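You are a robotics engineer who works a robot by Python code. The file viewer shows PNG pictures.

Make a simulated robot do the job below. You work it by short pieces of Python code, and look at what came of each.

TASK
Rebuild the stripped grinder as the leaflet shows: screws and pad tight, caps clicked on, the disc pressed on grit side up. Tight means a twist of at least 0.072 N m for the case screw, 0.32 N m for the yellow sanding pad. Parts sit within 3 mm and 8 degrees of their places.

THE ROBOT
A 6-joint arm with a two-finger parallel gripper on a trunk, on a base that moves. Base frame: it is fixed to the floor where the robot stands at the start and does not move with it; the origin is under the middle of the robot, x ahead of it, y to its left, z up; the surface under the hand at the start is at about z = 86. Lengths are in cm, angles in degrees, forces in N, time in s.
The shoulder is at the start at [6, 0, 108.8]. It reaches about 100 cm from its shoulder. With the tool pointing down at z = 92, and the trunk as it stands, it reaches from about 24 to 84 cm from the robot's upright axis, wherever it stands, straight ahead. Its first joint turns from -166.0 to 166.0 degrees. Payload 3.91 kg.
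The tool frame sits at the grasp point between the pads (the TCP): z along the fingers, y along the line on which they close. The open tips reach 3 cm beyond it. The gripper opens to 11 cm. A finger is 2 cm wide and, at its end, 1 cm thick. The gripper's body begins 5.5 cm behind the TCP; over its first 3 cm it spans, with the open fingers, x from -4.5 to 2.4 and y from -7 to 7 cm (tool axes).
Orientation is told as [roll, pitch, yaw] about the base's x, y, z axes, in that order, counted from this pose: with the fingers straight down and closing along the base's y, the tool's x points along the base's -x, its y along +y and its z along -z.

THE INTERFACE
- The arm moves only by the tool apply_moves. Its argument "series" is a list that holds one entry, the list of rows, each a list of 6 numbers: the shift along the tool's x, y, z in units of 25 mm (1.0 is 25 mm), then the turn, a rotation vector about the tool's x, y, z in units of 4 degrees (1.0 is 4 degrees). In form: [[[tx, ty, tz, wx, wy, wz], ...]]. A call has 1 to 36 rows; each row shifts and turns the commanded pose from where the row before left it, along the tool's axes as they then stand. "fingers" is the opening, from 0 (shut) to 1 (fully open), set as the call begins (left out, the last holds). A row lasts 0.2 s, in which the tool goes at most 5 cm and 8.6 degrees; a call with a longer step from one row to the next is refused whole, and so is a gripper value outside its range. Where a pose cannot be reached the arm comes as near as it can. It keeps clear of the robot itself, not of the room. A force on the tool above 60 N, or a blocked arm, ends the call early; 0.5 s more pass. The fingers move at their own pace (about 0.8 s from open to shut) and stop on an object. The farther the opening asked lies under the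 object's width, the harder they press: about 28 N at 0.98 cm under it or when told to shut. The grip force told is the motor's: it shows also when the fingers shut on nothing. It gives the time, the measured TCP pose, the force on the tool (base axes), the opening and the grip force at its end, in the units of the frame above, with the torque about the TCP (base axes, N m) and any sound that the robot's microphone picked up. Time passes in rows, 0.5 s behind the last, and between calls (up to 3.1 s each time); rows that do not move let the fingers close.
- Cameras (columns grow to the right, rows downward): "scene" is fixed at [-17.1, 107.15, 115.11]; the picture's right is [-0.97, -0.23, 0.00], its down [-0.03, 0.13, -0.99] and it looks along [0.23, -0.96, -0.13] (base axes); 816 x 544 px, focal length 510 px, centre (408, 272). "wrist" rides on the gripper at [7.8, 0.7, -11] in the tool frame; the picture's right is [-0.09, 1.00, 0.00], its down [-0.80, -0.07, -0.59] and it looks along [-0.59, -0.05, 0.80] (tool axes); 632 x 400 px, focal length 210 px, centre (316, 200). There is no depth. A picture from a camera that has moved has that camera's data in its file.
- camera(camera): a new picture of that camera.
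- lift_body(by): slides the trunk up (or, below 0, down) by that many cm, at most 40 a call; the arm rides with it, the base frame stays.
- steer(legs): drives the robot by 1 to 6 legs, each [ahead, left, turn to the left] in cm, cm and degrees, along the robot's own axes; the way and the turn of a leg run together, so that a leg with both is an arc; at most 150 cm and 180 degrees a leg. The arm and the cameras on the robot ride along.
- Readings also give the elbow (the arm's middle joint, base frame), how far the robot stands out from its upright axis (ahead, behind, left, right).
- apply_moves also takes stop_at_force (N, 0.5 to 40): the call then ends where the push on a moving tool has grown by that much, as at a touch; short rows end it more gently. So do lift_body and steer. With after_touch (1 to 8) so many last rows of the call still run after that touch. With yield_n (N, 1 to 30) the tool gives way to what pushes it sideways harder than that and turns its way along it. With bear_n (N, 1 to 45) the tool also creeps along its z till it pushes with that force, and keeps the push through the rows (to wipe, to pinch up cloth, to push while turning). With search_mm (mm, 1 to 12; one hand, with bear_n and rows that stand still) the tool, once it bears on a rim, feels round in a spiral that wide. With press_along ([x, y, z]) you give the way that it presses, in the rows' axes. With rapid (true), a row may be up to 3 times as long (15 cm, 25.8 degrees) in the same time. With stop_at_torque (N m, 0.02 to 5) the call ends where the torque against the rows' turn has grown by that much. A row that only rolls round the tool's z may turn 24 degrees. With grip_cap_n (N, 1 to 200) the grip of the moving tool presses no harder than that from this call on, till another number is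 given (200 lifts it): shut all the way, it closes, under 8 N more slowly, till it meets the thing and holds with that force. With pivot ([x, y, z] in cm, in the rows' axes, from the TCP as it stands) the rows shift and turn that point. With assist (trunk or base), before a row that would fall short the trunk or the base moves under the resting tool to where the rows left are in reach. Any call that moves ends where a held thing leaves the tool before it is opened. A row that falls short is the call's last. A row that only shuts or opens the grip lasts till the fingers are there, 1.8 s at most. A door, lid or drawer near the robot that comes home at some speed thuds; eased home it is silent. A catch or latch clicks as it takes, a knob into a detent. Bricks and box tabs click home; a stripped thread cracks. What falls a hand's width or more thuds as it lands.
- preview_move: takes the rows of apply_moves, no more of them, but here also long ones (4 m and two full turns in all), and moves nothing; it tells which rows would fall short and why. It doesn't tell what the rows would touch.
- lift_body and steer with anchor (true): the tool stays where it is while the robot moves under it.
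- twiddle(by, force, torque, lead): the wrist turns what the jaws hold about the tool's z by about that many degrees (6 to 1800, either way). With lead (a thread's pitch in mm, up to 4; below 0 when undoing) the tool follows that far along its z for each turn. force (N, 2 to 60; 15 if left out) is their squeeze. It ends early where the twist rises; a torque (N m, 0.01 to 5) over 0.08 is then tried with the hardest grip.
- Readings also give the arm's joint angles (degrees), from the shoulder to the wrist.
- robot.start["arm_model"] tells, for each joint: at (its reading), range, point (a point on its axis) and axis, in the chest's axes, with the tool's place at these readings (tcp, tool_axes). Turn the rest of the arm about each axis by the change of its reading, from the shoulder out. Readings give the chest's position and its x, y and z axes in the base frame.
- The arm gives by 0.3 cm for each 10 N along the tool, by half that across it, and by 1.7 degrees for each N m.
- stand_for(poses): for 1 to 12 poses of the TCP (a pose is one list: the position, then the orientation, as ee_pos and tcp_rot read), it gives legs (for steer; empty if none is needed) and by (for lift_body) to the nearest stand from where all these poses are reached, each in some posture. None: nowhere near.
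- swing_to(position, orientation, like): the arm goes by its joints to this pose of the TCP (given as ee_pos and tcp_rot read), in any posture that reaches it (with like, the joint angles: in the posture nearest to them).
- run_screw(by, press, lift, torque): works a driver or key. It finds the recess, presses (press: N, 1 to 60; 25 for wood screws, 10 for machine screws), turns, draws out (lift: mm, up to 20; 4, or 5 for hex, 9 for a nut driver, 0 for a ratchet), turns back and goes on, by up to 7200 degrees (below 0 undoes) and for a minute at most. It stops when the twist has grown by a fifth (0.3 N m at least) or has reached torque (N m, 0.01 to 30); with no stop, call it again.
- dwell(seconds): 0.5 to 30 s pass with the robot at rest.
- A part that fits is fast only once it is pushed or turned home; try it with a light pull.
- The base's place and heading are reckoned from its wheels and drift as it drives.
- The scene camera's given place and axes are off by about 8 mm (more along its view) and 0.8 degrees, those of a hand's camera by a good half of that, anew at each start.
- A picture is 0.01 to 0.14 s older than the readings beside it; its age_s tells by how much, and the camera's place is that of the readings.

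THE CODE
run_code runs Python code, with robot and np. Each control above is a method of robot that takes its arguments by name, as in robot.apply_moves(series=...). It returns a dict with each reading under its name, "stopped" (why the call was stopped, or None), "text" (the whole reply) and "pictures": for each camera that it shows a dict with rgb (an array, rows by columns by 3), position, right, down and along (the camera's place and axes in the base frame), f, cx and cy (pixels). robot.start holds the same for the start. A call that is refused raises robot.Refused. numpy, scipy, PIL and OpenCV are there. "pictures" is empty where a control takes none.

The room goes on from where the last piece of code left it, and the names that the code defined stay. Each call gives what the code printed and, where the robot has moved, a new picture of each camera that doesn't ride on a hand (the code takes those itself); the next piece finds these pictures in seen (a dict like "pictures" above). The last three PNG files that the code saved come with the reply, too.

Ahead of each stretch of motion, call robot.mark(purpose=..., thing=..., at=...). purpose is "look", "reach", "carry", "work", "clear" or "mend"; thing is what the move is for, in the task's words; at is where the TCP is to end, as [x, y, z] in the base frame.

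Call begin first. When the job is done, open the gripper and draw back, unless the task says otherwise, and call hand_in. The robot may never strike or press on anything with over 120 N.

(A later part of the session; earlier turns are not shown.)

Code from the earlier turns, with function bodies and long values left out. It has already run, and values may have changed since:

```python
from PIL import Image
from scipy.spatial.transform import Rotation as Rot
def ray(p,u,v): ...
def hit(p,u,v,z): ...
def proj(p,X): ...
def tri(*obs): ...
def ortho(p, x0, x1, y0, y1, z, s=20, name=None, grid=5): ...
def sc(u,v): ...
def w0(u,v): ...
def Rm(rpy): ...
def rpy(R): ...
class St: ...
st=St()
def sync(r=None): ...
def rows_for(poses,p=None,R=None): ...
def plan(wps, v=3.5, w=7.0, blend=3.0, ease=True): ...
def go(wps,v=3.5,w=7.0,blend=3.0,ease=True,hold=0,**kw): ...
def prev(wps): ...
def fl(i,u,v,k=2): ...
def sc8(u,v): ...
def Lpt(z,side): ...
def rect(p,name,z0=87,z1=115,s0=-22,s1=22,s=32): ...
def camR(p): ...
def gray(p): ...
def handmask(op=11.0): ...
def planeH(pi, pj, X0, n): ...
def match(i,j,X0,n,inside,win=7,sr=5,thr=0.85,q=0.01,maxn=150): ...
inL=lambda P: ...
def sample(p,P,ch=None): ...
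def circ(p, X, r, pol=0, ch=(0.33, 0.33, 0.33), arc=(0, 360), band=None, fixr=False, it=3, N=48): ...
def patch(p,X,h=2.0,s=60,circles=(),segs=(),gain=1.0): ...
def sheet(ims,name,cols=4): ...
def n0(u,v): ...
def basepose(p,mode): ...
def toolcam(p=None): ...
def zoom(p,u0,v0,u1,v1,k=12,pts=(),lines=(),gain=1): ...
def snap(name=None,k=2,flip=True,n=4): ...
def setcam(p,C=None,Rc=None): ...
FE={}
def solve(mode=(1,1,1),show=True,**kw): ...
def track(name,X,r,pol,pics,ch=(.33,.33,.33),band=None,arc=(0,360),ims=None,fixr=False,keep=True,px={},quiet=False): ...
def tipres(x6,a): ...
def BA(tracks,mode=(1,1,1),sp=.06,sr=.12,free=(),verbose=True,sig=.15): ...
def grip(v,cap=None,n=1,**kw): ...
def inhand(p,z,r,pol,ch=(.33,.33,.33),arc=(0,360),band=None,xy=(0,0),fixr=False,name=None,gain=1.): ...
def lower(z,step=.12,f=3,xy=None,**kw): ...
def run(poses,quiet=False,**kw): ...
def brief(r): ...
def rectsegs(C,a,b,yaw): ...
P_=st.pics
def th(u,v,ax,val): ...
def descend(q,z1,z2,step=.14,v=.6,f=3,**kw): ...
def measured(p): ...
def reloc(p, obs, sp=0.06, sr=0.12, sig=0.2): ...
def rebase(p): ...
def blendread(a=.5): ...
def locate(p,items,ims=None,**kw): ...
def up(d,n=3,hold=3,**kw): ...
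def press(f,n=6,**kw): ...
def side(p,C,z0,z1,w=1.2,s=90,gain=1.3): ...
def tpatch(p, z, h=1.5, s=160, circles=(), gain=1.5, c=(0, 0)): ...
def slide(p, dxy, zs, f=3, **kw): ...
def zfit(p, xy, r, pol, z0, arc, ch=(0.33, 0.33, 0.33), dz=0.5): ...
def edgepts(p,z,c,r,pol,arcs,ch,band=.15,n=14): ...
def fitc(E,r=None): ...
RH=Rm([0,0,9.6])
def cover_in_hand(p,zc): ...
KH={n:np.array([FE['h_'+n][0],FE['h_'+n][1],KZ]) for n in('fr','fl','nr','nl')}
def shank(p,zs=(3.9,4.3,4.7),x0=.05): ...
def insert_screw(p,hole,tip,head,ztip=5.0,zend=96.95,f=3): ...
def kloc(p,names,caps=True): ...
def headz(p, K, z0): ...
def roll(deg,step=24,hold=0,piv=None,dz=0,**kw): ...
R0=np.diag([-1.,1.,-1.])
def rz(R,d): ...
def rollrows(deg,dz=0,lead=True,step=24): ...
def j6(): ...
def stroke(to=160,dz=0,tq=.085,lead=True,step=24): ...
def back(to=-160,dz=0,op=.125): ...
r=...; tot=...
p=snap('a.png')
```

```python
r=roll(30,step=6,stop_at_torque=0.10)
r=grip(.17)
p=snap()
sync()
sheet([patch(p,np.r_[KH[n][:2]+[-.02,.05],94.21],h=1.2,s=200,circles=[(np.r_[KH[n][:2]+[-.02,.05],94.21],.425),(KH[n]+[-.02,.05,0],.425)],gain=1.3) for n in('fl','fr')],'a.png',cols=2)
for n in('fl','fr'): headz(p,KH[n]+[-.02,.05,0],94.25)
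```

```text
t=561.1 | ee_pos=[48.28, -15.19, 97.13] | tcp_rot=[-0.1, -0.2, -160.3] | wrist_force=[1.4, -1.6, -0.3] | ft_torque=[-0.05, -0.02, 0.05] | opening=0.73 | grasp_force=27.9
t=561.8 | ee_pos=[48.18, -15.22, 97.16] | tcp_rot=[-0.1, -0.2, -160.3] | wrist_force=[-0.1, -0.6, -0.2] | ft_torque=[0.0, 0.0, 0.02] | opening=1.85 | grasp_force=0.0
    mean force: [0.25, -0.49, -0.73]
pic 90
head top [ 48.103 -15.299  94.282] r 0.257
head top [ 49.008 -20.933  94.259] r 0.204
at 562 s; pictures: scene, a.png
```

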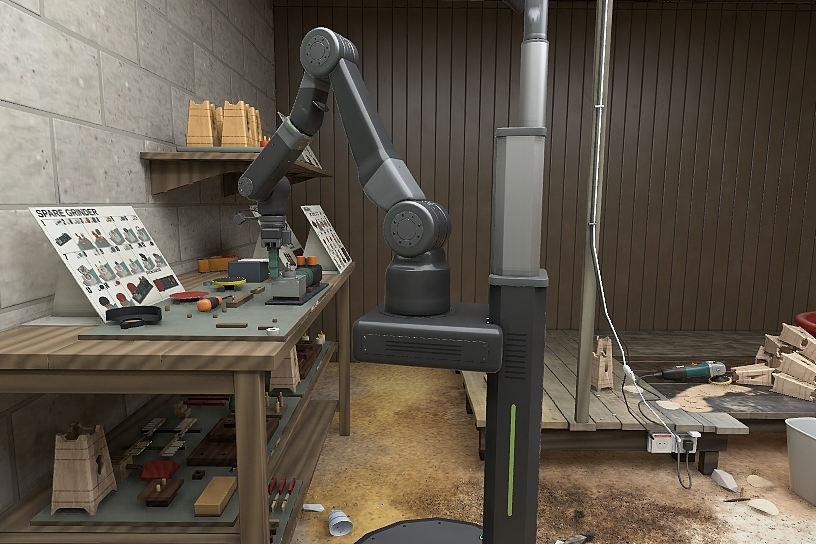

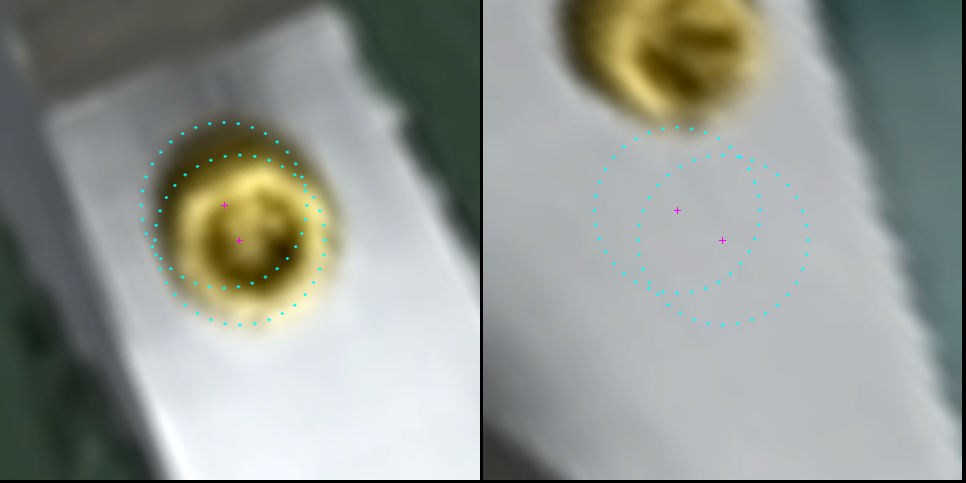

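```python
p['cp']=st.p.copy(); p['cR']=st.R.copy(); setcam(p)
kloc(p,('nr',),caps=False)
sheet([patch(p,np.r_[KH[n][:2]+[-.02,.05],94.21],h=1.2,s=200,circles=[(np.r_[KH[n][:2]+[-.02,.05],94.21],.425),(KH[n]+[-.02,.05,0],.425)],gain=1.3) for n in('fl','fr')],'a.png',cols=2)
for n in('fl','fr'): headz(p,KH[n]+[-.02,.05,0],94.25)
```

```text
  Knr [ 0.05  -0.088  0.   ] 0.232 0.006
reloc [ 48.061 -15.158  97.127] [  -0.125   -0.226 -160.363] shift [-0.032  0.06  -0.007  0.016  0.005 -0.033] res [-0.5  0.1]
head top [ 48.073 -15.226  94.315] r 0.258
head top [ 49.013 -20.931  94.28 ] r 0.265
at 562 s; pictures: a.png
```

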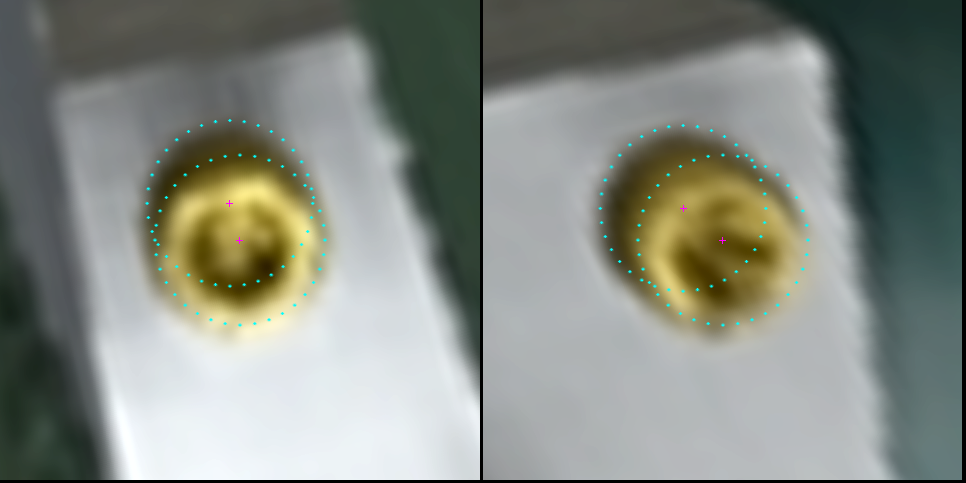

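```python
rebase(p)
S=np.array([56.46,-8.45])
robot.mark(purpose='reach',thing='case screw',at=[S[0],S[1],92.32])
q=st.p.copy()
go([([q[0],q[1],99.5],[0,0,-145]),([52.5,-11.8,100.5],[0,0,-75]),([S[0],S[1],97.5],[0,0,-10]),([S[0],S[1],94.3],RH)],v=3,w=8.5,blend=1.5)
p=snap()
Image.fromarray(tpatch(p,p['tp'][2]-89.72,circles=[(np.array([0,0,p['tp'][2]-89.72]),.425)])).save('a.png')
```

```text
t=566.6 | ee_pos=[56.7, -8.51, 94.27] | tcp_rot=[0.0, 0.0, 9.4] | wrist_force=[0.1, 0.0, -0.2] | ft_torque=[0.02, 0.0, 0.0] | opening=1.85 | grasp_force=0.1
    cmd [56.46 -8.45 94.3 ] [0.  0.  9.6]
pic 91
at 567 s; pictures: scene, a.png
```

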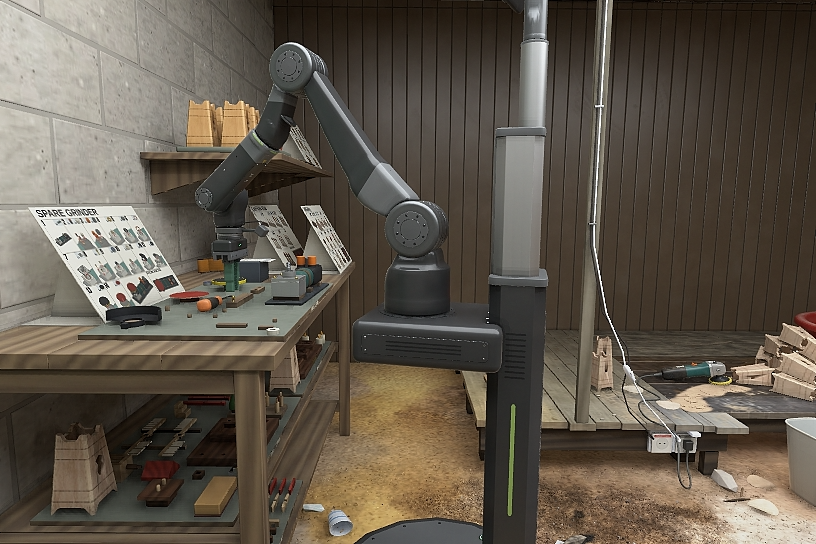

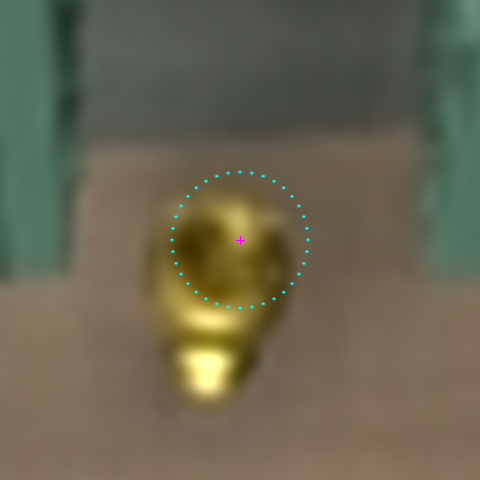

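```python
r=slide(p,(0.14,.125),[93.7,93.0,92.5,92.32,92.32],f=4)
r=grip(0)
H=KH['nr']+[-.02,.05,0]
robot.mark(purpose='carry',thing='case screw',at=[H[0],H[1],97.1])
q=st.p.copy()
go([([q[0],q[1],96.5],RH),([53.5,-13,103.8],RH),([H[0]+2,H[1]+.3,103.8],RH),([H[0],H[1],101.5],RH),([H[0],H[1],99.6],RH)],v=2.6,blend=1.5)
p=snap('b.png')
FE.update({'K'+n:KH[n]+[-.03,.03,0] for n in KH})
FE['hfl']=np.r_[KH['fl'][:2]+[-.02,.05],94.21]
try: locate(p,[(n,1.24,-1,dict(ch=(.3,1,0))) for n in('capF','capN')])
except Exception as e: print(e)
hole=p['tR'].T@(FE['Knr']-p['tp']); print('hole',hole)
shank(p)
sheet([tpatch(p,2.6,circles=[(np.array([0,0,2.6]),.425)]),tpatch(p,5.0,circles=[(np.array([0,0,5.0]),.25)]),tpatch(p,hole[2],circles=[(hole,.277)])],'a.png',cols=3)
```

```text
t=567.9 | ee_pos=[56.41, -8.29, 92.29] | tcp_rot=[0.0, 0.1, 9.3] | wrist_force=[0.3, 0.5, -0.3] | ft_torque=[-0.01, 0.02, -0.03] | opening=1.85 | grasp_force=0.0
    cmd [56.396 -8.407 92.32 ] [-0.018 -0.008  9.529]
t=568.6 | ee_pos=[56.52, -8.38, 92.3] | tcp_rot=[-0.1, 0.1, 9.9] | wrist_force=[-1.0, 0.5, 0.2] | ft_torque=[-0.01, -0.01, 0.04] | opening=0.79 | grasp_force=27.8
    mean force: [-0.24, 0.05, 0.05]
t=571.8 | ee_pos=[43.38, -22.02, 99.66] | tcp_rot=[-0.1, 0.1, 9.9] | wrist_force=[-0.3, 1.2, 0.3] | ft_torque=[0.0, -0.02, 0.01] | opening=0.79 | grasp_force=28.1
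    cmd [ 43.331 -21.928  99.6  ] [0.  0.  9.6]
pic 92
  capF [0.09  0.025 0.   ] 1.25 0.014
  capN [0.054 0.029 0.   ] 1.254 0.013
reloc [ 43.259 -21.977  99.602] [-0.016  0.104  9.821] shift [-0.042 -0.037 -0.012  0.006  0.014 -0.062] res [-0.3 -0.6  0.   0.2]
hole [-0.077  0.019  5.742]
  shank y at z 3.9 0.001
  shank y at z 4.3 -0.014
  shank y at z 4.7 -0.018
at 572 s; pictures: scene, b.png, a.png
```

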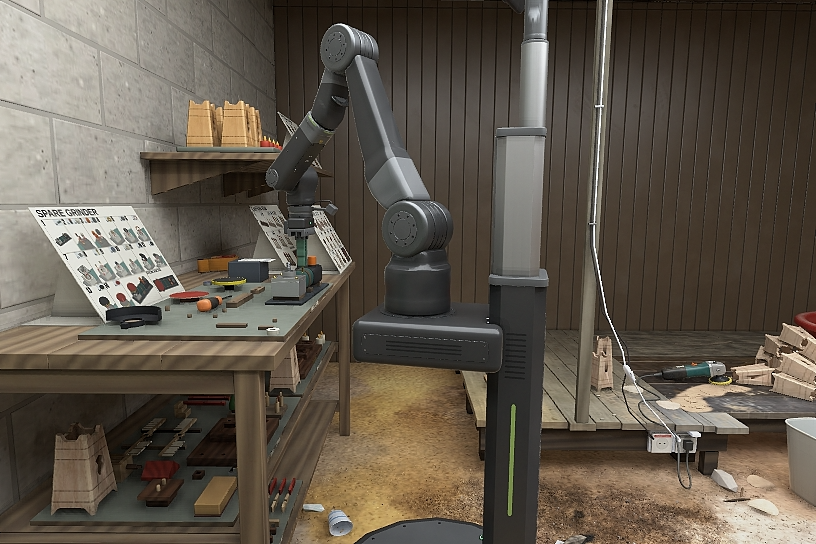

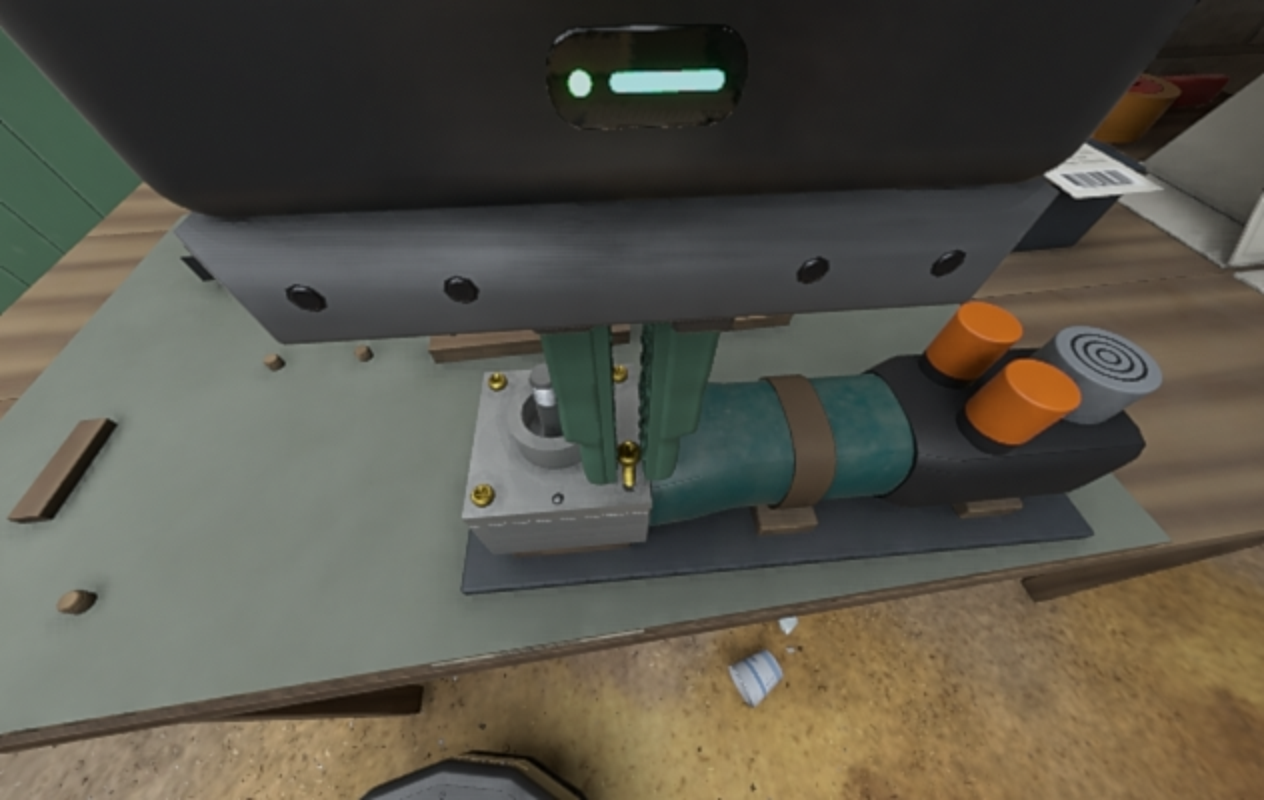

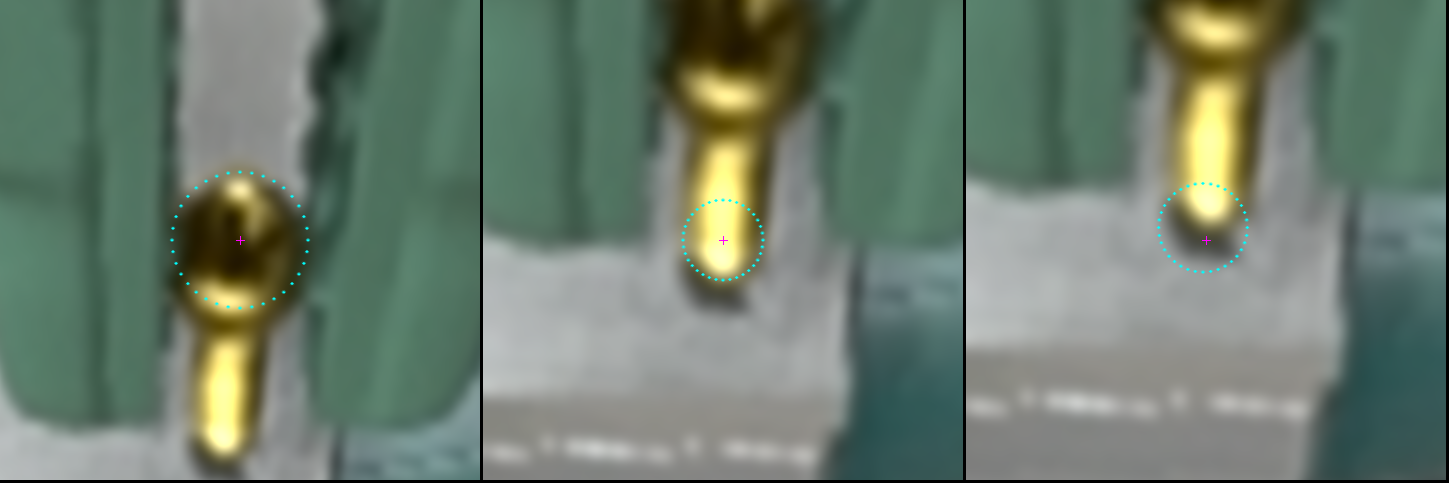

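```python
r=insert_screw(p,(-.095,.015),(.04,-.02),(.0,0.0),zend=97.05)
p=snap('a.png')
```

```text
t=576.0 | ee_pos=[43.43, -22.1, 97.1] | tcp_rot=[-0.1, 0.1, 9.9] | wrist_force=[1.2, -0.3, -0.3] | ft_torque=[-0.02, -0.04, 0.01] | opening=0.79 | grasp_force=28.1
    stopped in row 19: the force on the tool changed by as much as was asked; the commanded pose now lies on the row's line, as far along as the tool got
    cmd [ 43.35  -21.946  97.1  ] [-0.016  0.104  9.821]
pic 93
at 576 s; pictures: scene, a.png
```

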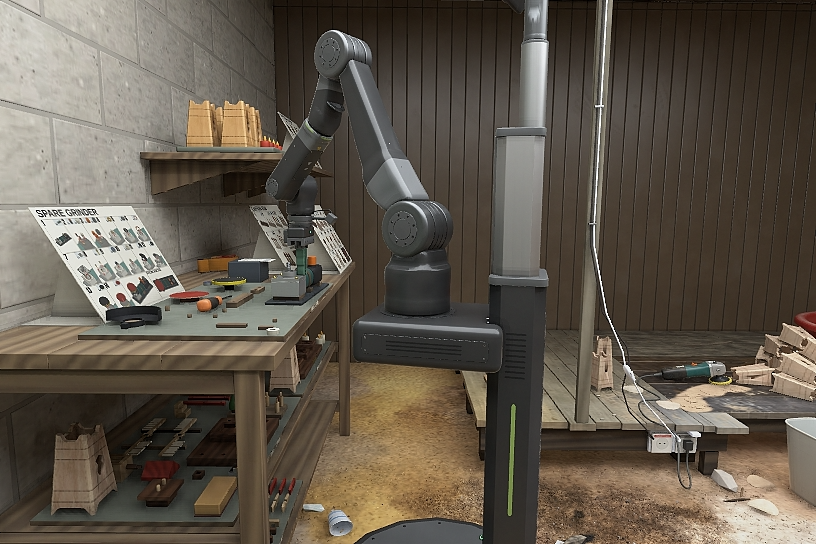

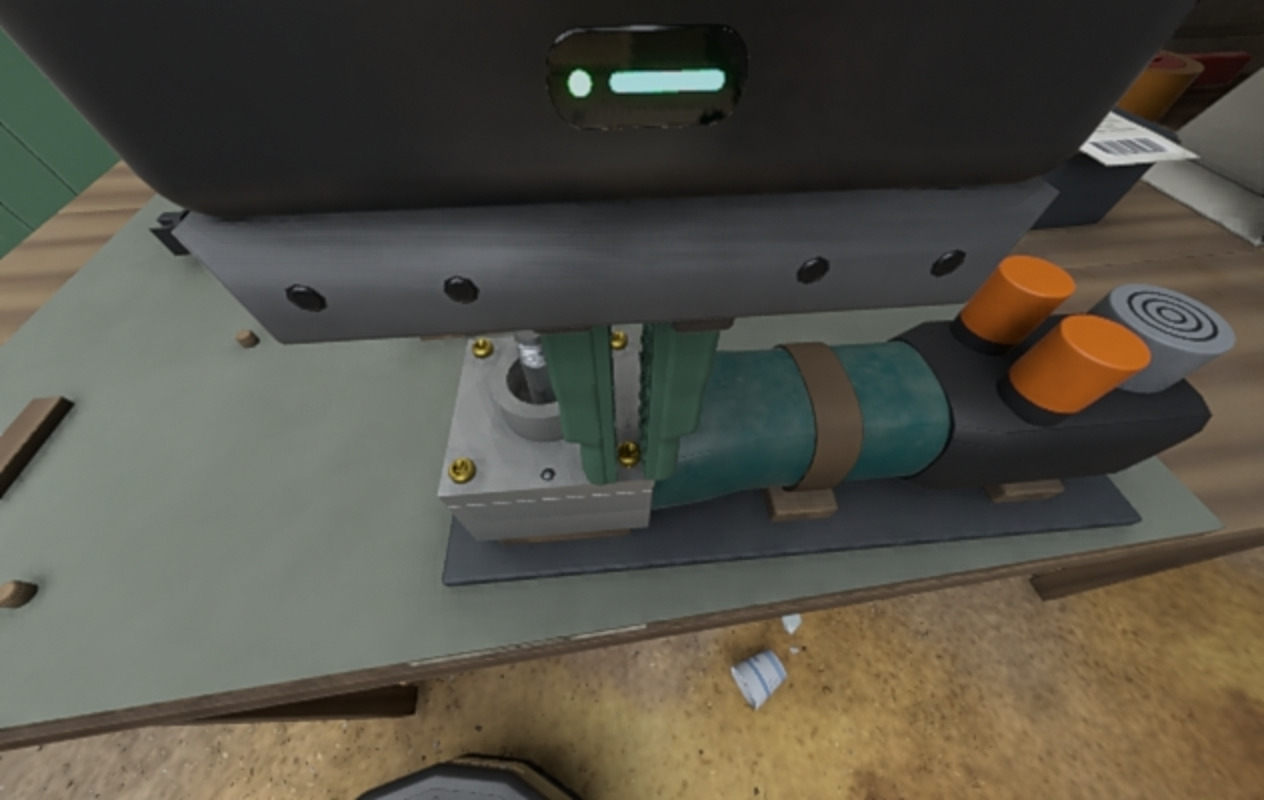

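```python
robot.mark(purpose='work',thing='case screw',at=[43.35,-21.95,97.0])
a=j6(); r=stroke(dz=.06,lead=False); tot=j6()-a
for k in range(5):
    if r['stopped']: break
    r=back(); a=j6(); r=stroke(dz=.04 if k<3 else 0); tot+=j6()-a; print('total',tot)
sync(); p=snap('a.png'); print(j6())
```

```text
t=578.2 | ee_pos=[43.4, -22.0, 97.08] | tcp_rot=[0.2, -0.1, 178.1] | wrist_force=[-1.6, -1.3, 1.9] | ft_torque=[0.03, 0.06, 0.01] | opening=0.79 | grasp_force=28.2
t=582.2 | ee_pos=[43.42, -22.03, 97.16] | tcp_rot=[0.2, -0.1, 139.1] | wrist_force=[-0.6, 0.0, -0.6] | ft_torque=[0.01, 0.0, -0.01] | opening=1.4 | grasp_force=0.1
t=586.2 | ee_pos=[43.43, -21.96, 96.97] | tcp_rot=[0.0, 0.0, 178.2] | wrist_force=[0.3, -0.8, -0.1] | ft_torque=[-0.01, -0.01, 0.0] | opening=0.78 | grasp_force=27.4
total 512.2
t=590.3 | ee_pos=[43.51, -22.07, 97.2] | tcp_rot=[0.0, 0.1, 138.3] | wrist_force=[0.3, -0.3, 0.1] | ft_torque=[0.02, -0.02, -0.01] | opening=1.39 | grasp_force=0.0
t=594.1 | ee_pos=[43.42, -21.99, 97.04] | tcp_rot=[0.0, -0.3, 178.0] | wrist_force=[-3.9, -0.7, 0.5] | ft_torque=[-0.01, 0.06, 0.0] | opening=0.81 | grasp_force=28.0
total 832.7
t=598.2 | ee_pos=[43.51, -21.88, 97.14] | tcp_rot=[-0.1, 0.1, 138.9] | wrist_force=[0.3, -1.2, -0.6] | ft_torque=[0.02, -0.03, 0.0] | opening=1.41 | grasp_force=0.0
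t=603.2 | ee_pos=[43.47, -21.93, 96.96] | tcp_rot=[-0.1, 0.0, 177.8] | wrist_force=[0.1, -0.6, -2.7] | ft_torque=[-0.03, -0.02, 0.0] | opening=0.76 | grasp_force=28.1
total 1153.7
t=608.0 | ee_pos=[43.44, -21.93, 97.08] | tcp_rot=[0.0, -0.2, 137.9] | wrist_force=[0.4, 0.2, -0.3] | ft_torque=[0.01, -0.01, -0.01] | opening=1.37 | grasp_force=0.1
t=612.0 | ee_pos=[43.41, -22.01, 97.05] | tcp_rot=[0.1, 0.3, 178.4] | wrist_force=[0.5, -0.4, 0.9] | ft_torque=[-0.03, -0.04, -0.02] | opening=0.79 | grasp_force=28.5
total 1473.2
t=616.2 | ee_pos=[43.54, -21.9, 97.12] | tcp_rot=[0.0, -0.1, 138.5] | wrist_force=[-0.3, 0.4, -0.1] | ft_torque=[-0.01, -0.02, -0.02] | opening=1.39 | grasp_force=0.0
t=619.2 | ee_pos=[43.52, -21.89, 97.13] | tcp_rot=[0.0, 0.1, 50.0] | wrist_force=[0.2, -0.2, 0.5] | ft_torque=[-0.04, -0.01, 0.0] | opening=0.79 | grasp_force=27.8
    stopped in row 7: the torque grew by the amount asked; the commanded pose is now the measured one
total 1561.8
pic 94
-71.7
at 619 s; pictures: scene, a.png
```

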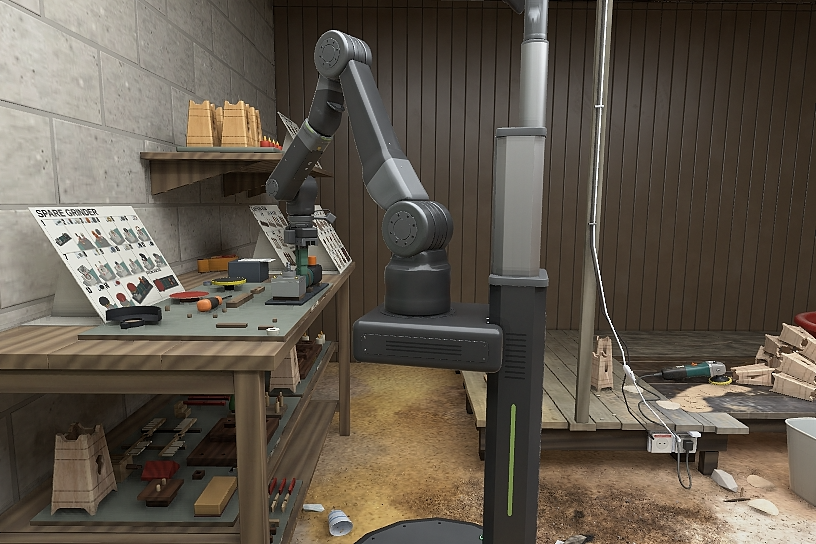

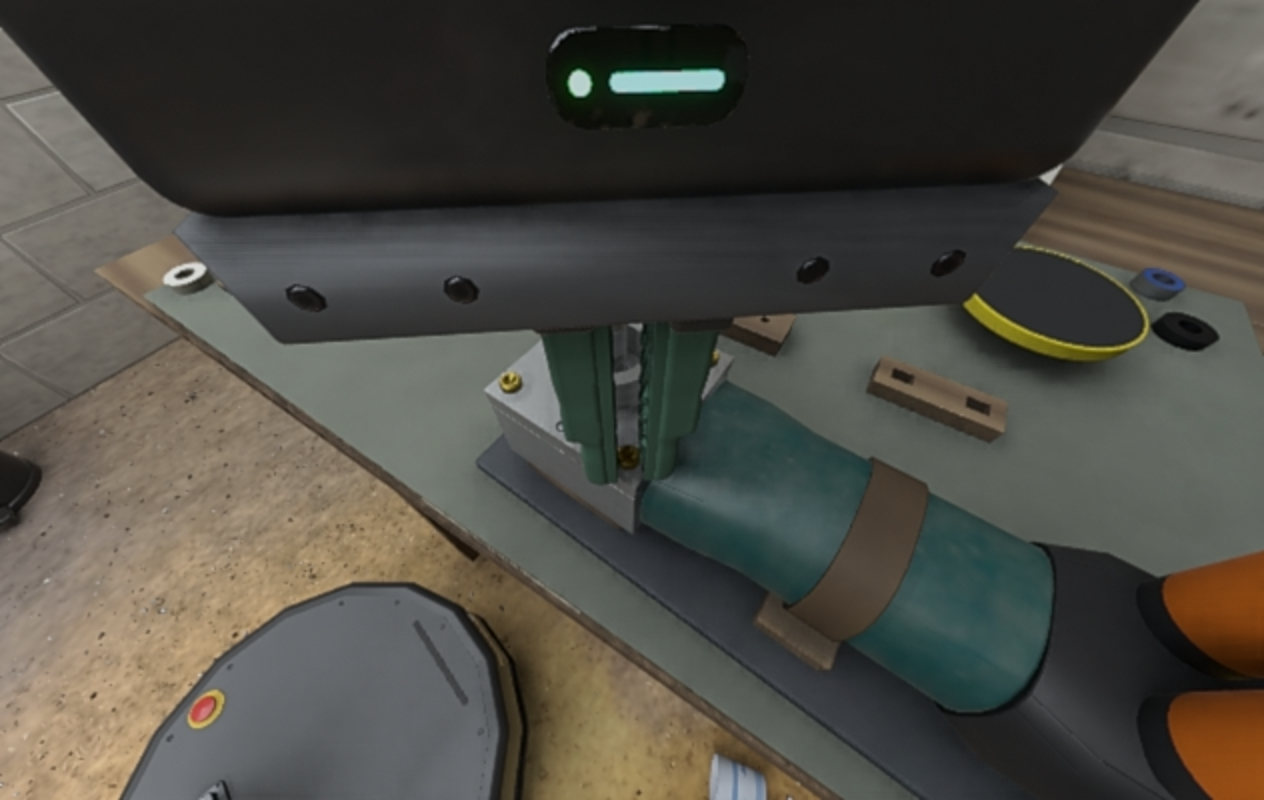

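```python
r=roll(40,step=6,stop_at_torque=0.10)
r=grip(.17); sync()
p=snap('b.png')
for n in('nr','nl'): headz(p,KH[n]+[-.02,.05,0],94.25)
X=np.array([79.3,-37,88.3]); ims=[]; ids=[]
for i,q in enumerate(P_):
    u,v=proj(q,X)
    if 10<u<622 and 10<v<390 and (X-q['position'])@q['along']>0 and not (80<u<550 and v>225): ids.append(i)
print(ids)
sel=[i for i in (1,10,12,15,16,28,94,95) if i in ids]
for i in sel: ims.append(patch(P_[i],X,h=6,s=30,gain=1.2)); print(i,np.round(P_[i]['position'],1))
sheet(ims,'a.png',cols=4)
```

```text
t=621.3 | ee_pos=[43.55, -21.91, 97.13] | tcp_rot=[0.0, -0.3, 10.7] | wrist_force=[1.2, -0.6, 1.2] | ft_torque=[0.02, -0.05, 0.1] | opening=0.78 | grasp_force=27.8
t=622.3 | ee_pos=[43.55, -21.85, 97.08] | tcp_rot=[-0.1, -0.1, 10.0] | wrist_force=[-0.2, -0.2, -0.6] | ft_torque=[0.01, 0.0, 0.03] | opening=1.84 | grasp_force=0.1
    mean force: [0.34, -0.55, 0.67]
pic 95
head top [ 43.334 -21.957  94.486] r 0.285
head top [ 42.424 -16.276  94.026] r 0.396
[1, 8, 10, 12, 13, 15, 16, 17, 18, 28, 48, 89, 94]
1 [ 43.7  -7.3 123.5]
10 [ 60.7 -24.  106.2]
12 [ 46.5 -30.1 112.2]
15 [ 49.9 -29.6 112.2]
16 [ 49.9 -29.6 109.4]
28 [ 49.1 -34.5 112.9]
94 [ 38.3 -27.1 107.3]
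at 622 s; pictures: scene, b.png, a.png
```

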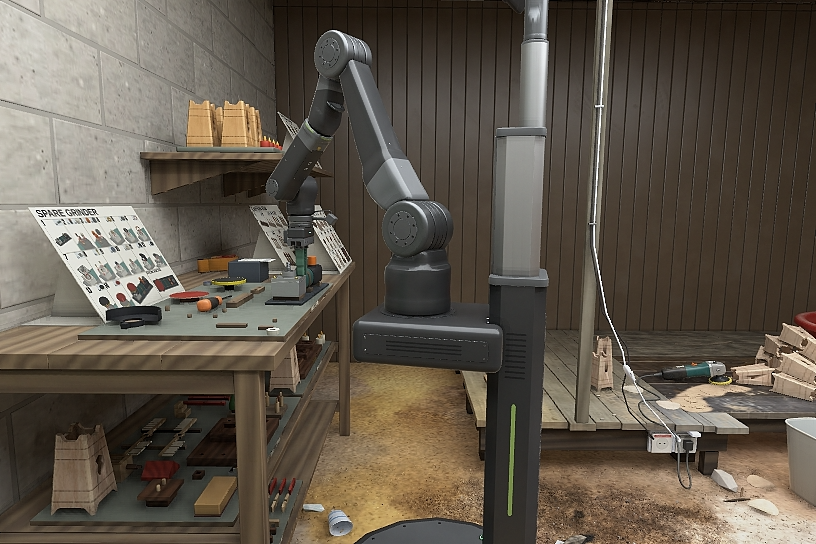

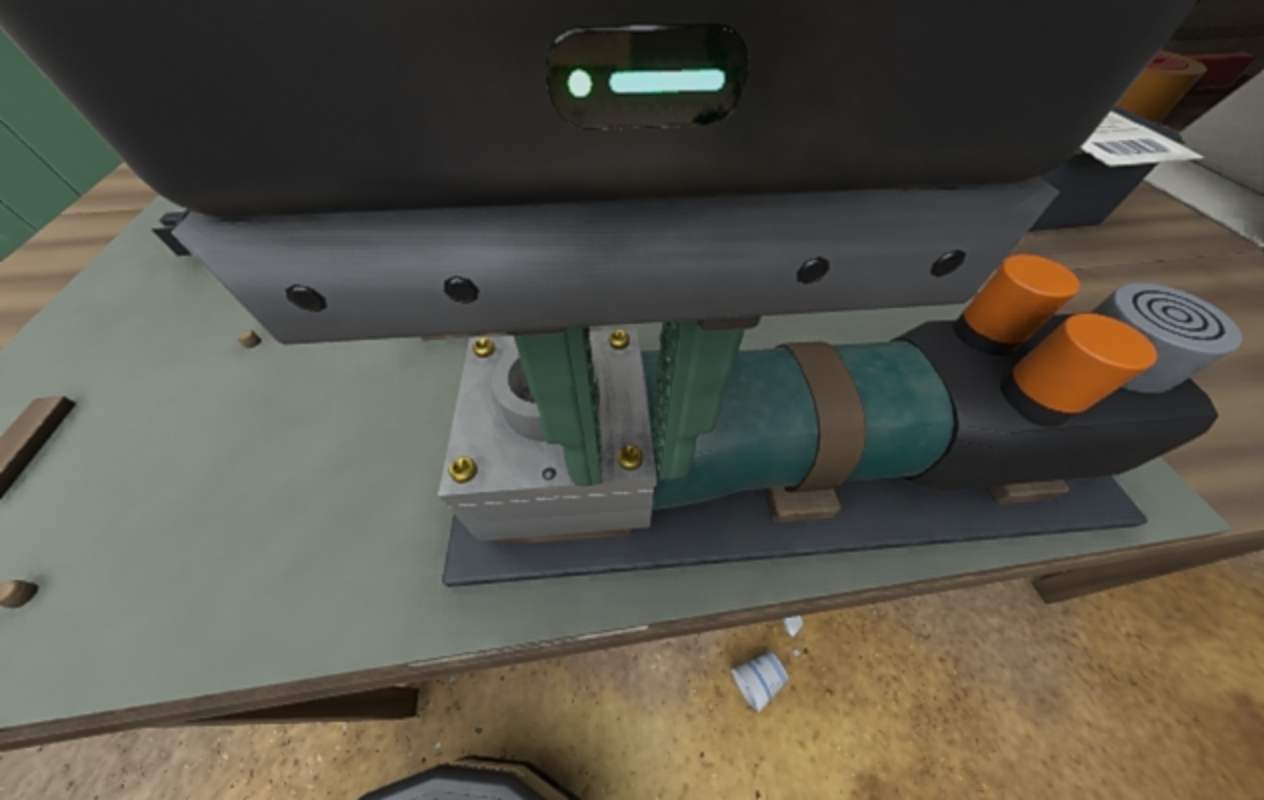

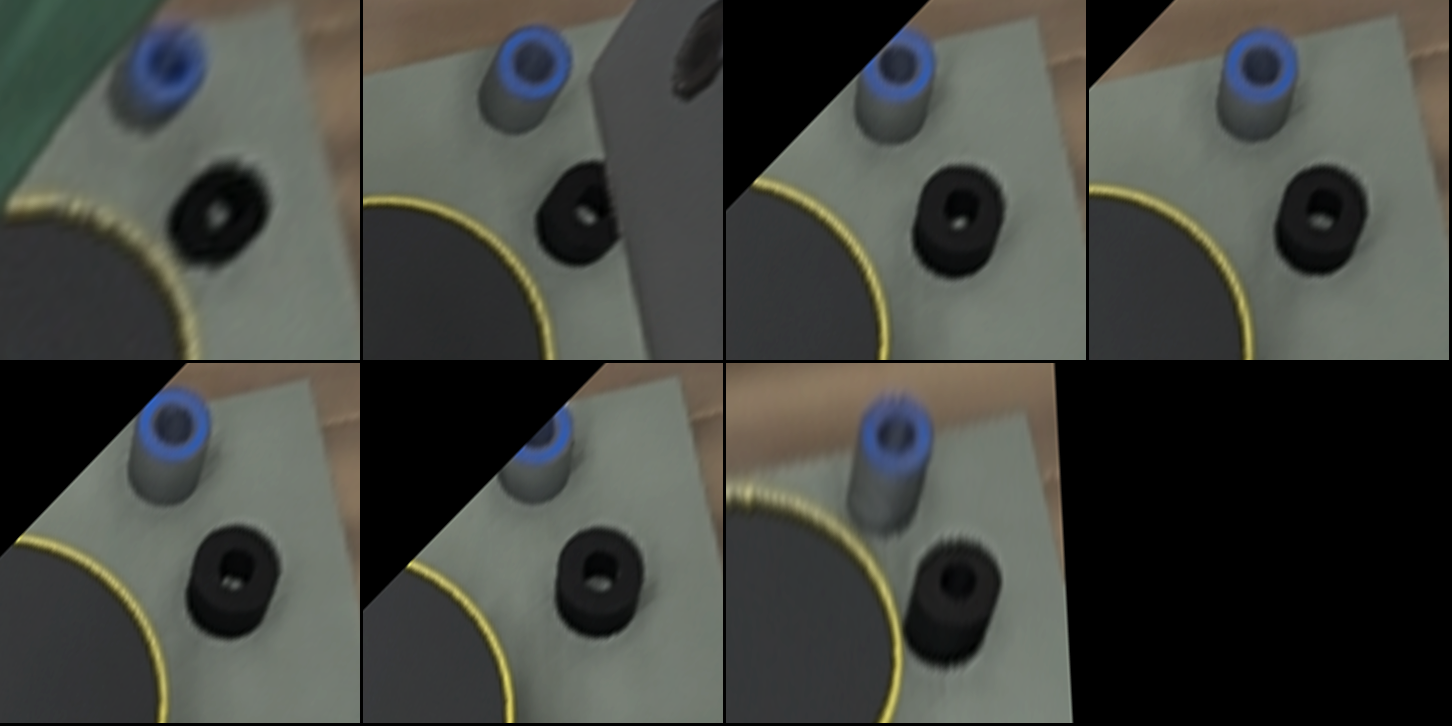

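```python
for i,n in((1,'a.png'),(10,'b.png'),(48,'c.png')):
    Image.fromarray(P_[i]['rgb']).resize((1264,800),Image.BICUBIC).rotate(180).save(n)
for yaw in (10,-20):
    for z in (90.3,96):
        print(yaw,z,robot.stand_for(poses=[[83.1,-36.7,z,0,0,yaw]]).get('text'))
print(robot.stand_for(poses=[[83.1,-36.7,90.3,0,0,0],[83.1,-36.7,97,0,0,0],[45.7,-18.6,99,0,0,10],[33.8,13.8,90.3,0,0,10],[67,15.5,90.3,0,0,10]]).get('text'))
p=P_[95]
print('cup',hit(p,*fl(95,760,680)[1:],3) if False else fl(95,760,680))
```

```text
10 90.3 legs: [[15.0, -22.5, 0.0]]
by: 0.0
10 96 legs: [[15.0, -22.5, 0.0]]
by: 0.0
-20 90.3 legs: [[15.0, -22.5, 0.0]]
by: 0.0
-20 96 legs: [[15.0, -22.5, 0.0]]
by: 0.0
legs: [[15.0, -22.5, 0.0]]
by: 0.0
cup ({'position': array([ 36.265, -22.563, 107.272]), 'right': array([-0.083,  0.997, -0.005]), 'down': array([0.8  , 0.069, 0.596]), 'along': array([ 0.594,  0.046, -0.803]), 'f': 210.5, 'cx': 316.0, 'cy': 200.0, 'age_s': 0.037, 'rgb': array([[[120,  90,  56],
        [120,  90,  56],
        [121,  91,  58],
        ...,
        [152, 137, 118],
        [148, 134, 114],
        [147, 132, 114]],

       [[126,  96,  61],
        [126,  95,  60],
        [126,  95,  61],
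        ...,
        [149, 135, 115],
        [147, 132, 114],
        [146, 131, 112]],

       [[129,  98,  64],
        [130, 100,  65],
        [130, 100,  64],
        ...,
        [148, 133, 114],
        [146, 132, 114],
        [144, 130, 111]],

       ...,

       [[ 36,  31,  26],
        [ 34,  30,  24],
        [ 34,  30,  25],
        ...,
        [ 46,  45,  44],
        [ 46,  46,  45],
        [ 47,  46,  45]],

       [[ 34,  30,  26],
        [ 34,  29,  24],
        [ 33,  29,  24],
        ...,
        [ 44,  44,  43],
        [ 46,  46,  44],
        [ 47,  46,  45]],

       [[ 32,  28,  24],
        [ 32,  28,  24],
        [ 34,  28,  24],
        ...,
        [ 45,  44,  43],
        [ 46,  45,  44],
        [ 46,  45,  44]]], shape=(400, 632, 3), dtype=uint8), 'f32': array([[[120.25,  90.25,  56.  ],
        [120.  ,  90.5 ,  56.5 ],
        [121.  ,  91.  ,  57.5 ],
        ...,
        [151.75, 137.25, 118.  ],
        [148.25, 133.75, 114.5 ],
        [147.25, 132.5 , 114.25]],

       [[126.25,  96.25,  61.25],
        [125.75,  95.25,  60.5 ],
        [125.5 ,  95.25,  61.  ],
        ...,
        [149.25, 135.  , 115.25],
        [146.75, 132.5 , 113.5 ],
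        [145.5 , 131.  , 112.5 ]],

       [[128.75,  98.5 ,  63.5 ],
        [130.  , 100.  ,  65.  ],
        [129.5 ,  99.5 ,  64.5 ],
        ...,
        [148.  , 133.25, 114.5 ],
        [146.5 , 132.25, 113.5 ],
        [144.  , 129.5 , 111.25]],

       ...,

       [[ 35.5 ,  30.75,  25.75],
        [ 34.  ,  29.5 ,  24.5 ],
        [ 34.25,  29.5 ,  25.  ],
        ...,
        [ 46.25,  45.25,  44.5 ],
        [ 46.25,  46.  ,  44.75],
        [ 47.  ,  46.5 ,  45.25]],

       [[ 34.5 ,  30.  ,  25.75],
        [ 33.75,  29.  ,  24.25],
        [ 33.25,  28.75,  24.  ],
        ...,
        [ 44.5 ,  44.25,  43.  ],
        [ 46.25,  45.75,  44.5 ],
        [ 47.  ,  46.25,  44.75]],

       [[ 32.5 ,  28.25,  24.  ],
        [ 32.5 ,  28.25,  23.5 ],
        [ 33.5 ,  28.  ,  24.  ],
        ...,
        [ 44.75,  44.  ,  42.75],
        [ 45.75,  45.  ,  44.  ],
        [ 46.25,  45.  ,  44.25]]], shape=(400, 632, 3), dtype=float32), 'ee': array([ 43.55, -21.85,  97.08]), 'rot': array([-0.1, -0.1, 10. ]), 'cp': array([ 43.55, -21.85,  97.08]), 'cR': array([[-0.985, -0.174,  0.002],
       [-0.174,  0.985, -0.001],
       [-0.002, -0.002, -1.   ]]), 'open': 1.84, 'pos0': array([ 35.61, -22.73, 108.11]), 'R0': array([[-0.087,  0.799,  0.595],
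       [ 0.996,  0.069,  0.053],
       [ 0.001,  0.597, -0.802]]), 'tR': array([[-0.985, -0.174,  0.002],
       [-0.174,  0.985, -0.001],
       [-0.002, -0.001, -1.   ]]), 'tp': array([ 43.515, -21.916,  97.098])}, 252.0, 60.0)
at 622 s; pictures: scene, a.png, b.png, c.png
```

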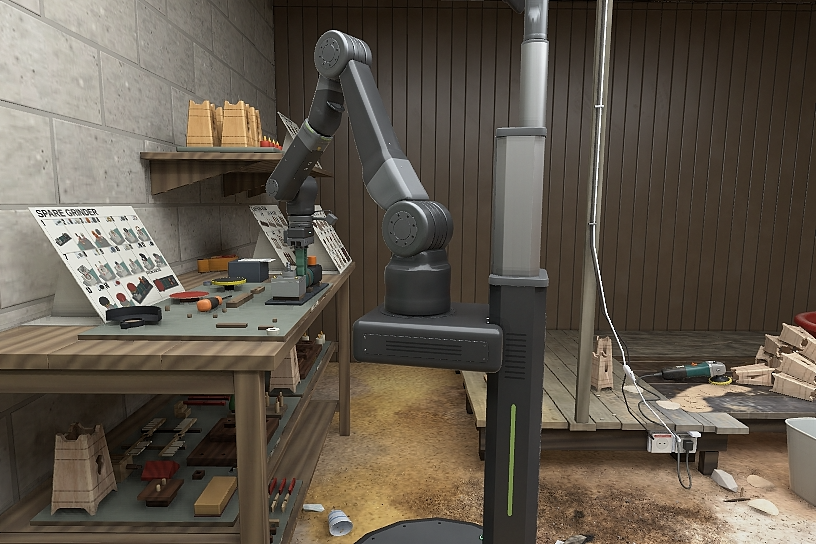

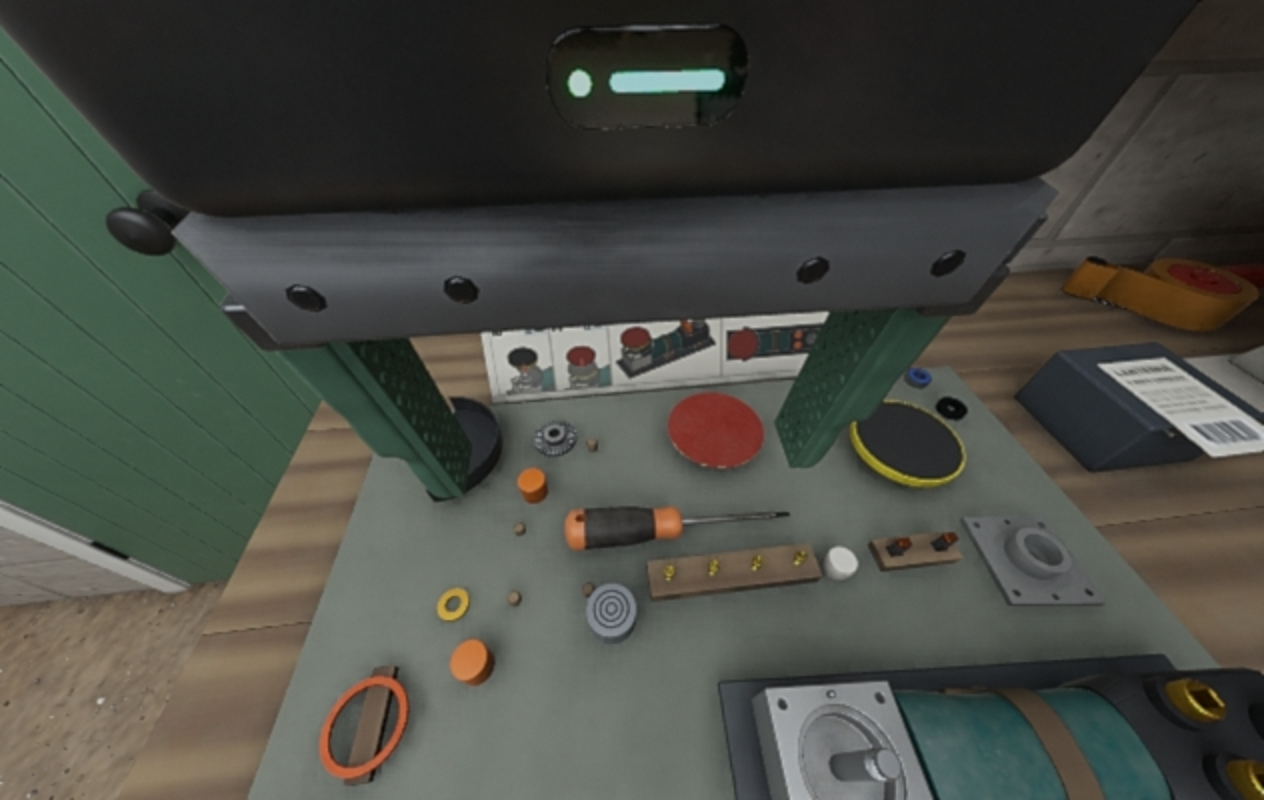

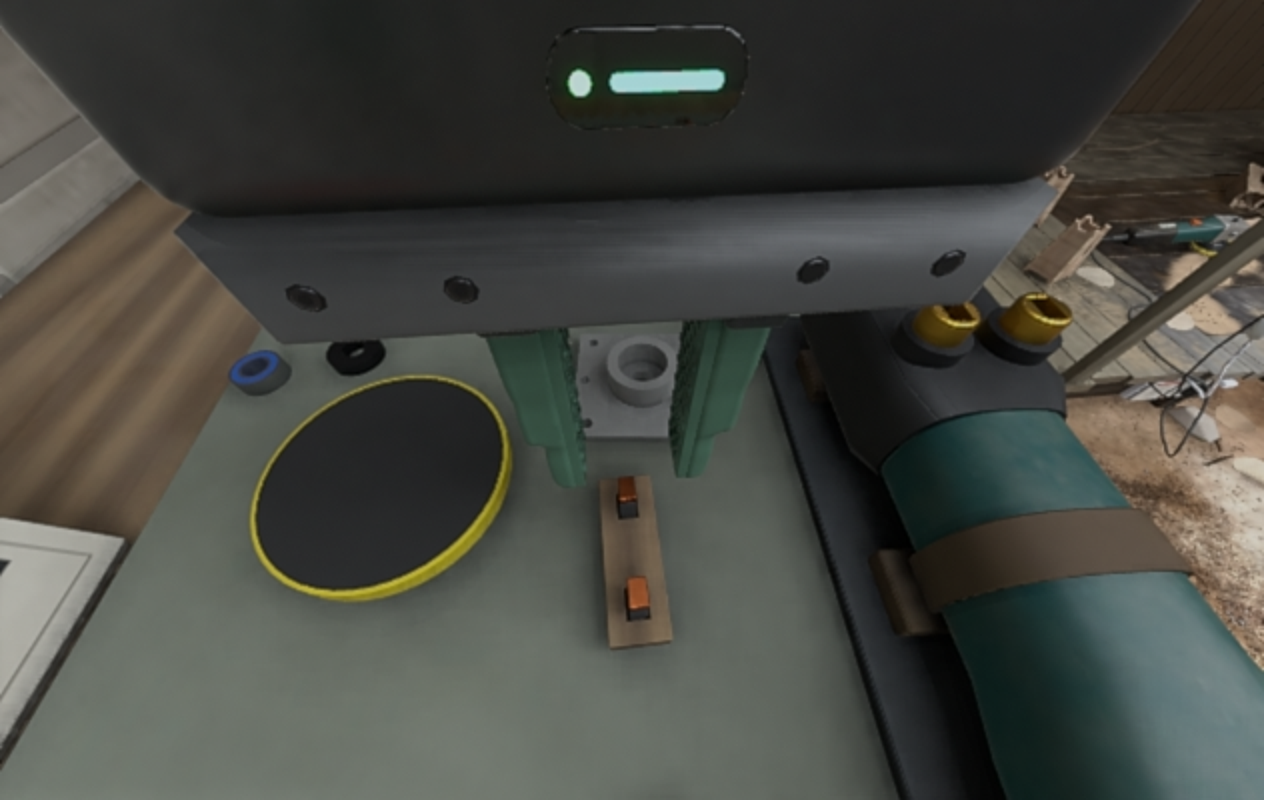

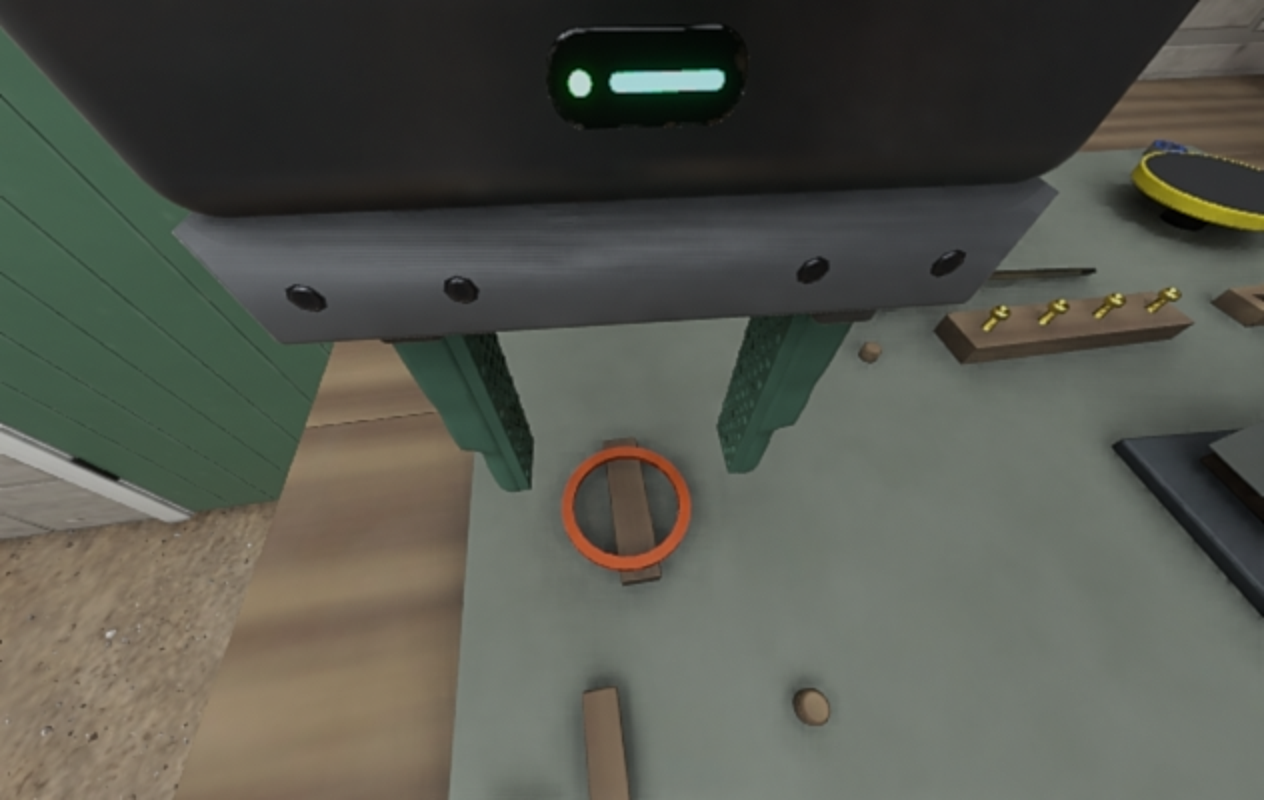

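```python
H_=lambda i,u,v,z: np.round(hit(*fl(i,u,v),z),1)
print('leaflet corner',H_(10,125,540,86.8),H_(10,0,770,86.8))
print('box',H_(1,1017,397,86.6),H_(1,1090,470,86.6),H_(1,1200,457,86.6))
print('box top',H_(1,1058,350,93),H_(1,1165,422,93),H_(1,1160,343,93))
print('table edge',H_(95,0,725,86.8),H_(95,640,635,86.8),H_(95,1264,532,86.8))
print('leg',H_(95,1042,598,0),'cup',H_(95,760,680,3),'paper',H_(95,793,627,1))
print('base rim',[H_(94,u,v,15) for u,v in((410,585),(520,680),(240,640),(130,790))])
p=P_[94]
q=dict(seen['scene']); 
for u,v in((340,523),(313,508),(345,435),(485,460),(245,544)): print('scene floor',u,v,np.round(hit(q,u,v,0),1))
def prev(wps,**kw):
    ps=plan(wps,v=5,w=8.5,ease=False); 
    if len(ps)>36: ps=ps[::2]+[ps[-1]]
    return robot.preview_move(series=[rows_for(ps)])['text']
for lean in(0,10,15,20,25):
    Rl=Rot.from_euler('z',-25.5,degrees=True).as_matrix()@Rot.from_euler('y',-lean,degrees=True).as_matrix()@R0
    tcp=np.array([83.1,-36.7,87.8])-Rl[:,2]*2.5
    print(lean,np.round(tcp,1),prev([([43.5,-21.9,103],None),(tcp+[0,0,5],Rl),(tcp,Rl)]))
```

```text
leaflet corner [ 84.2 -27.4  86.8] [ 81.9 -19.7  86.8]
box [ 82.5 -48.1  86.6] [ 72.6 -50.4  86.6] [ 75.5 -62.6  86.6]
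box top [ 83.6 -48.8  93. ] [ 73.9 -52.9  93. ] [ 86.  -60.4  93. ]
table edge [33.9  1.4 86.8] [ 39.  -22.8  86.8] [ 46.  -53.2  86.8]
leg [  66.  -117.8    0. ] cup [ 43.9 -49.    3. ] paper [ 54.7 -57.9   1. ]
base rim [array([21.2, 19.5, 15. ]), array([27.3, -9.8, 15. ]), array([-6.5, 33.4, 15. ]), array([-25.7,  22.8,  15. ])]
scene floor 340 523 [ 47.2 -55.3   0. ]
scene floor 313 508 [ 60.6 -61.7   0. ]
scene floor 345 435 [  70.7 -123.7    0. ]
scene floor 485 460 [  -0.3 -114.4    0. ]
scene floor 245 544 [ 74.7 -36.8   0. ]
0 [ 83.1 -36.7  90.3] would fall short: row 9, 10 (row 9: joint 3 at its end (1 is at the shoulder); short by 1.9 cm and 2.0 degrees; no clear posture reaches the last pose from here; it does with the base 20.0 cm ahead and 0.0 to the left; with assist the robot looks for a place from which the rows are in reach)
10 [ 82.7 -36.5  90.3] would fall short: row 10 (row 10: joint 3 at its end (1 is at the shoulder); short by 2.1 cm and 2.0 degrees; no clear posture reaches the last pose from here; it does with the base 10.0 cm ahead and 0.0 to the left; it does with the tool turned by [-13.0, -27.0, 0.0] degrees about the base axes; with assist the robot looks for a place from which the rows are in reach)
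15 [ 82.5 -36.4  90.2] every row is in reach
20 [ 82.3 -36.3  90.1] every row is in reach
25 [ 82.1 -36.2  90.1] every row is in reach
at 622 s; pictures: scene
```

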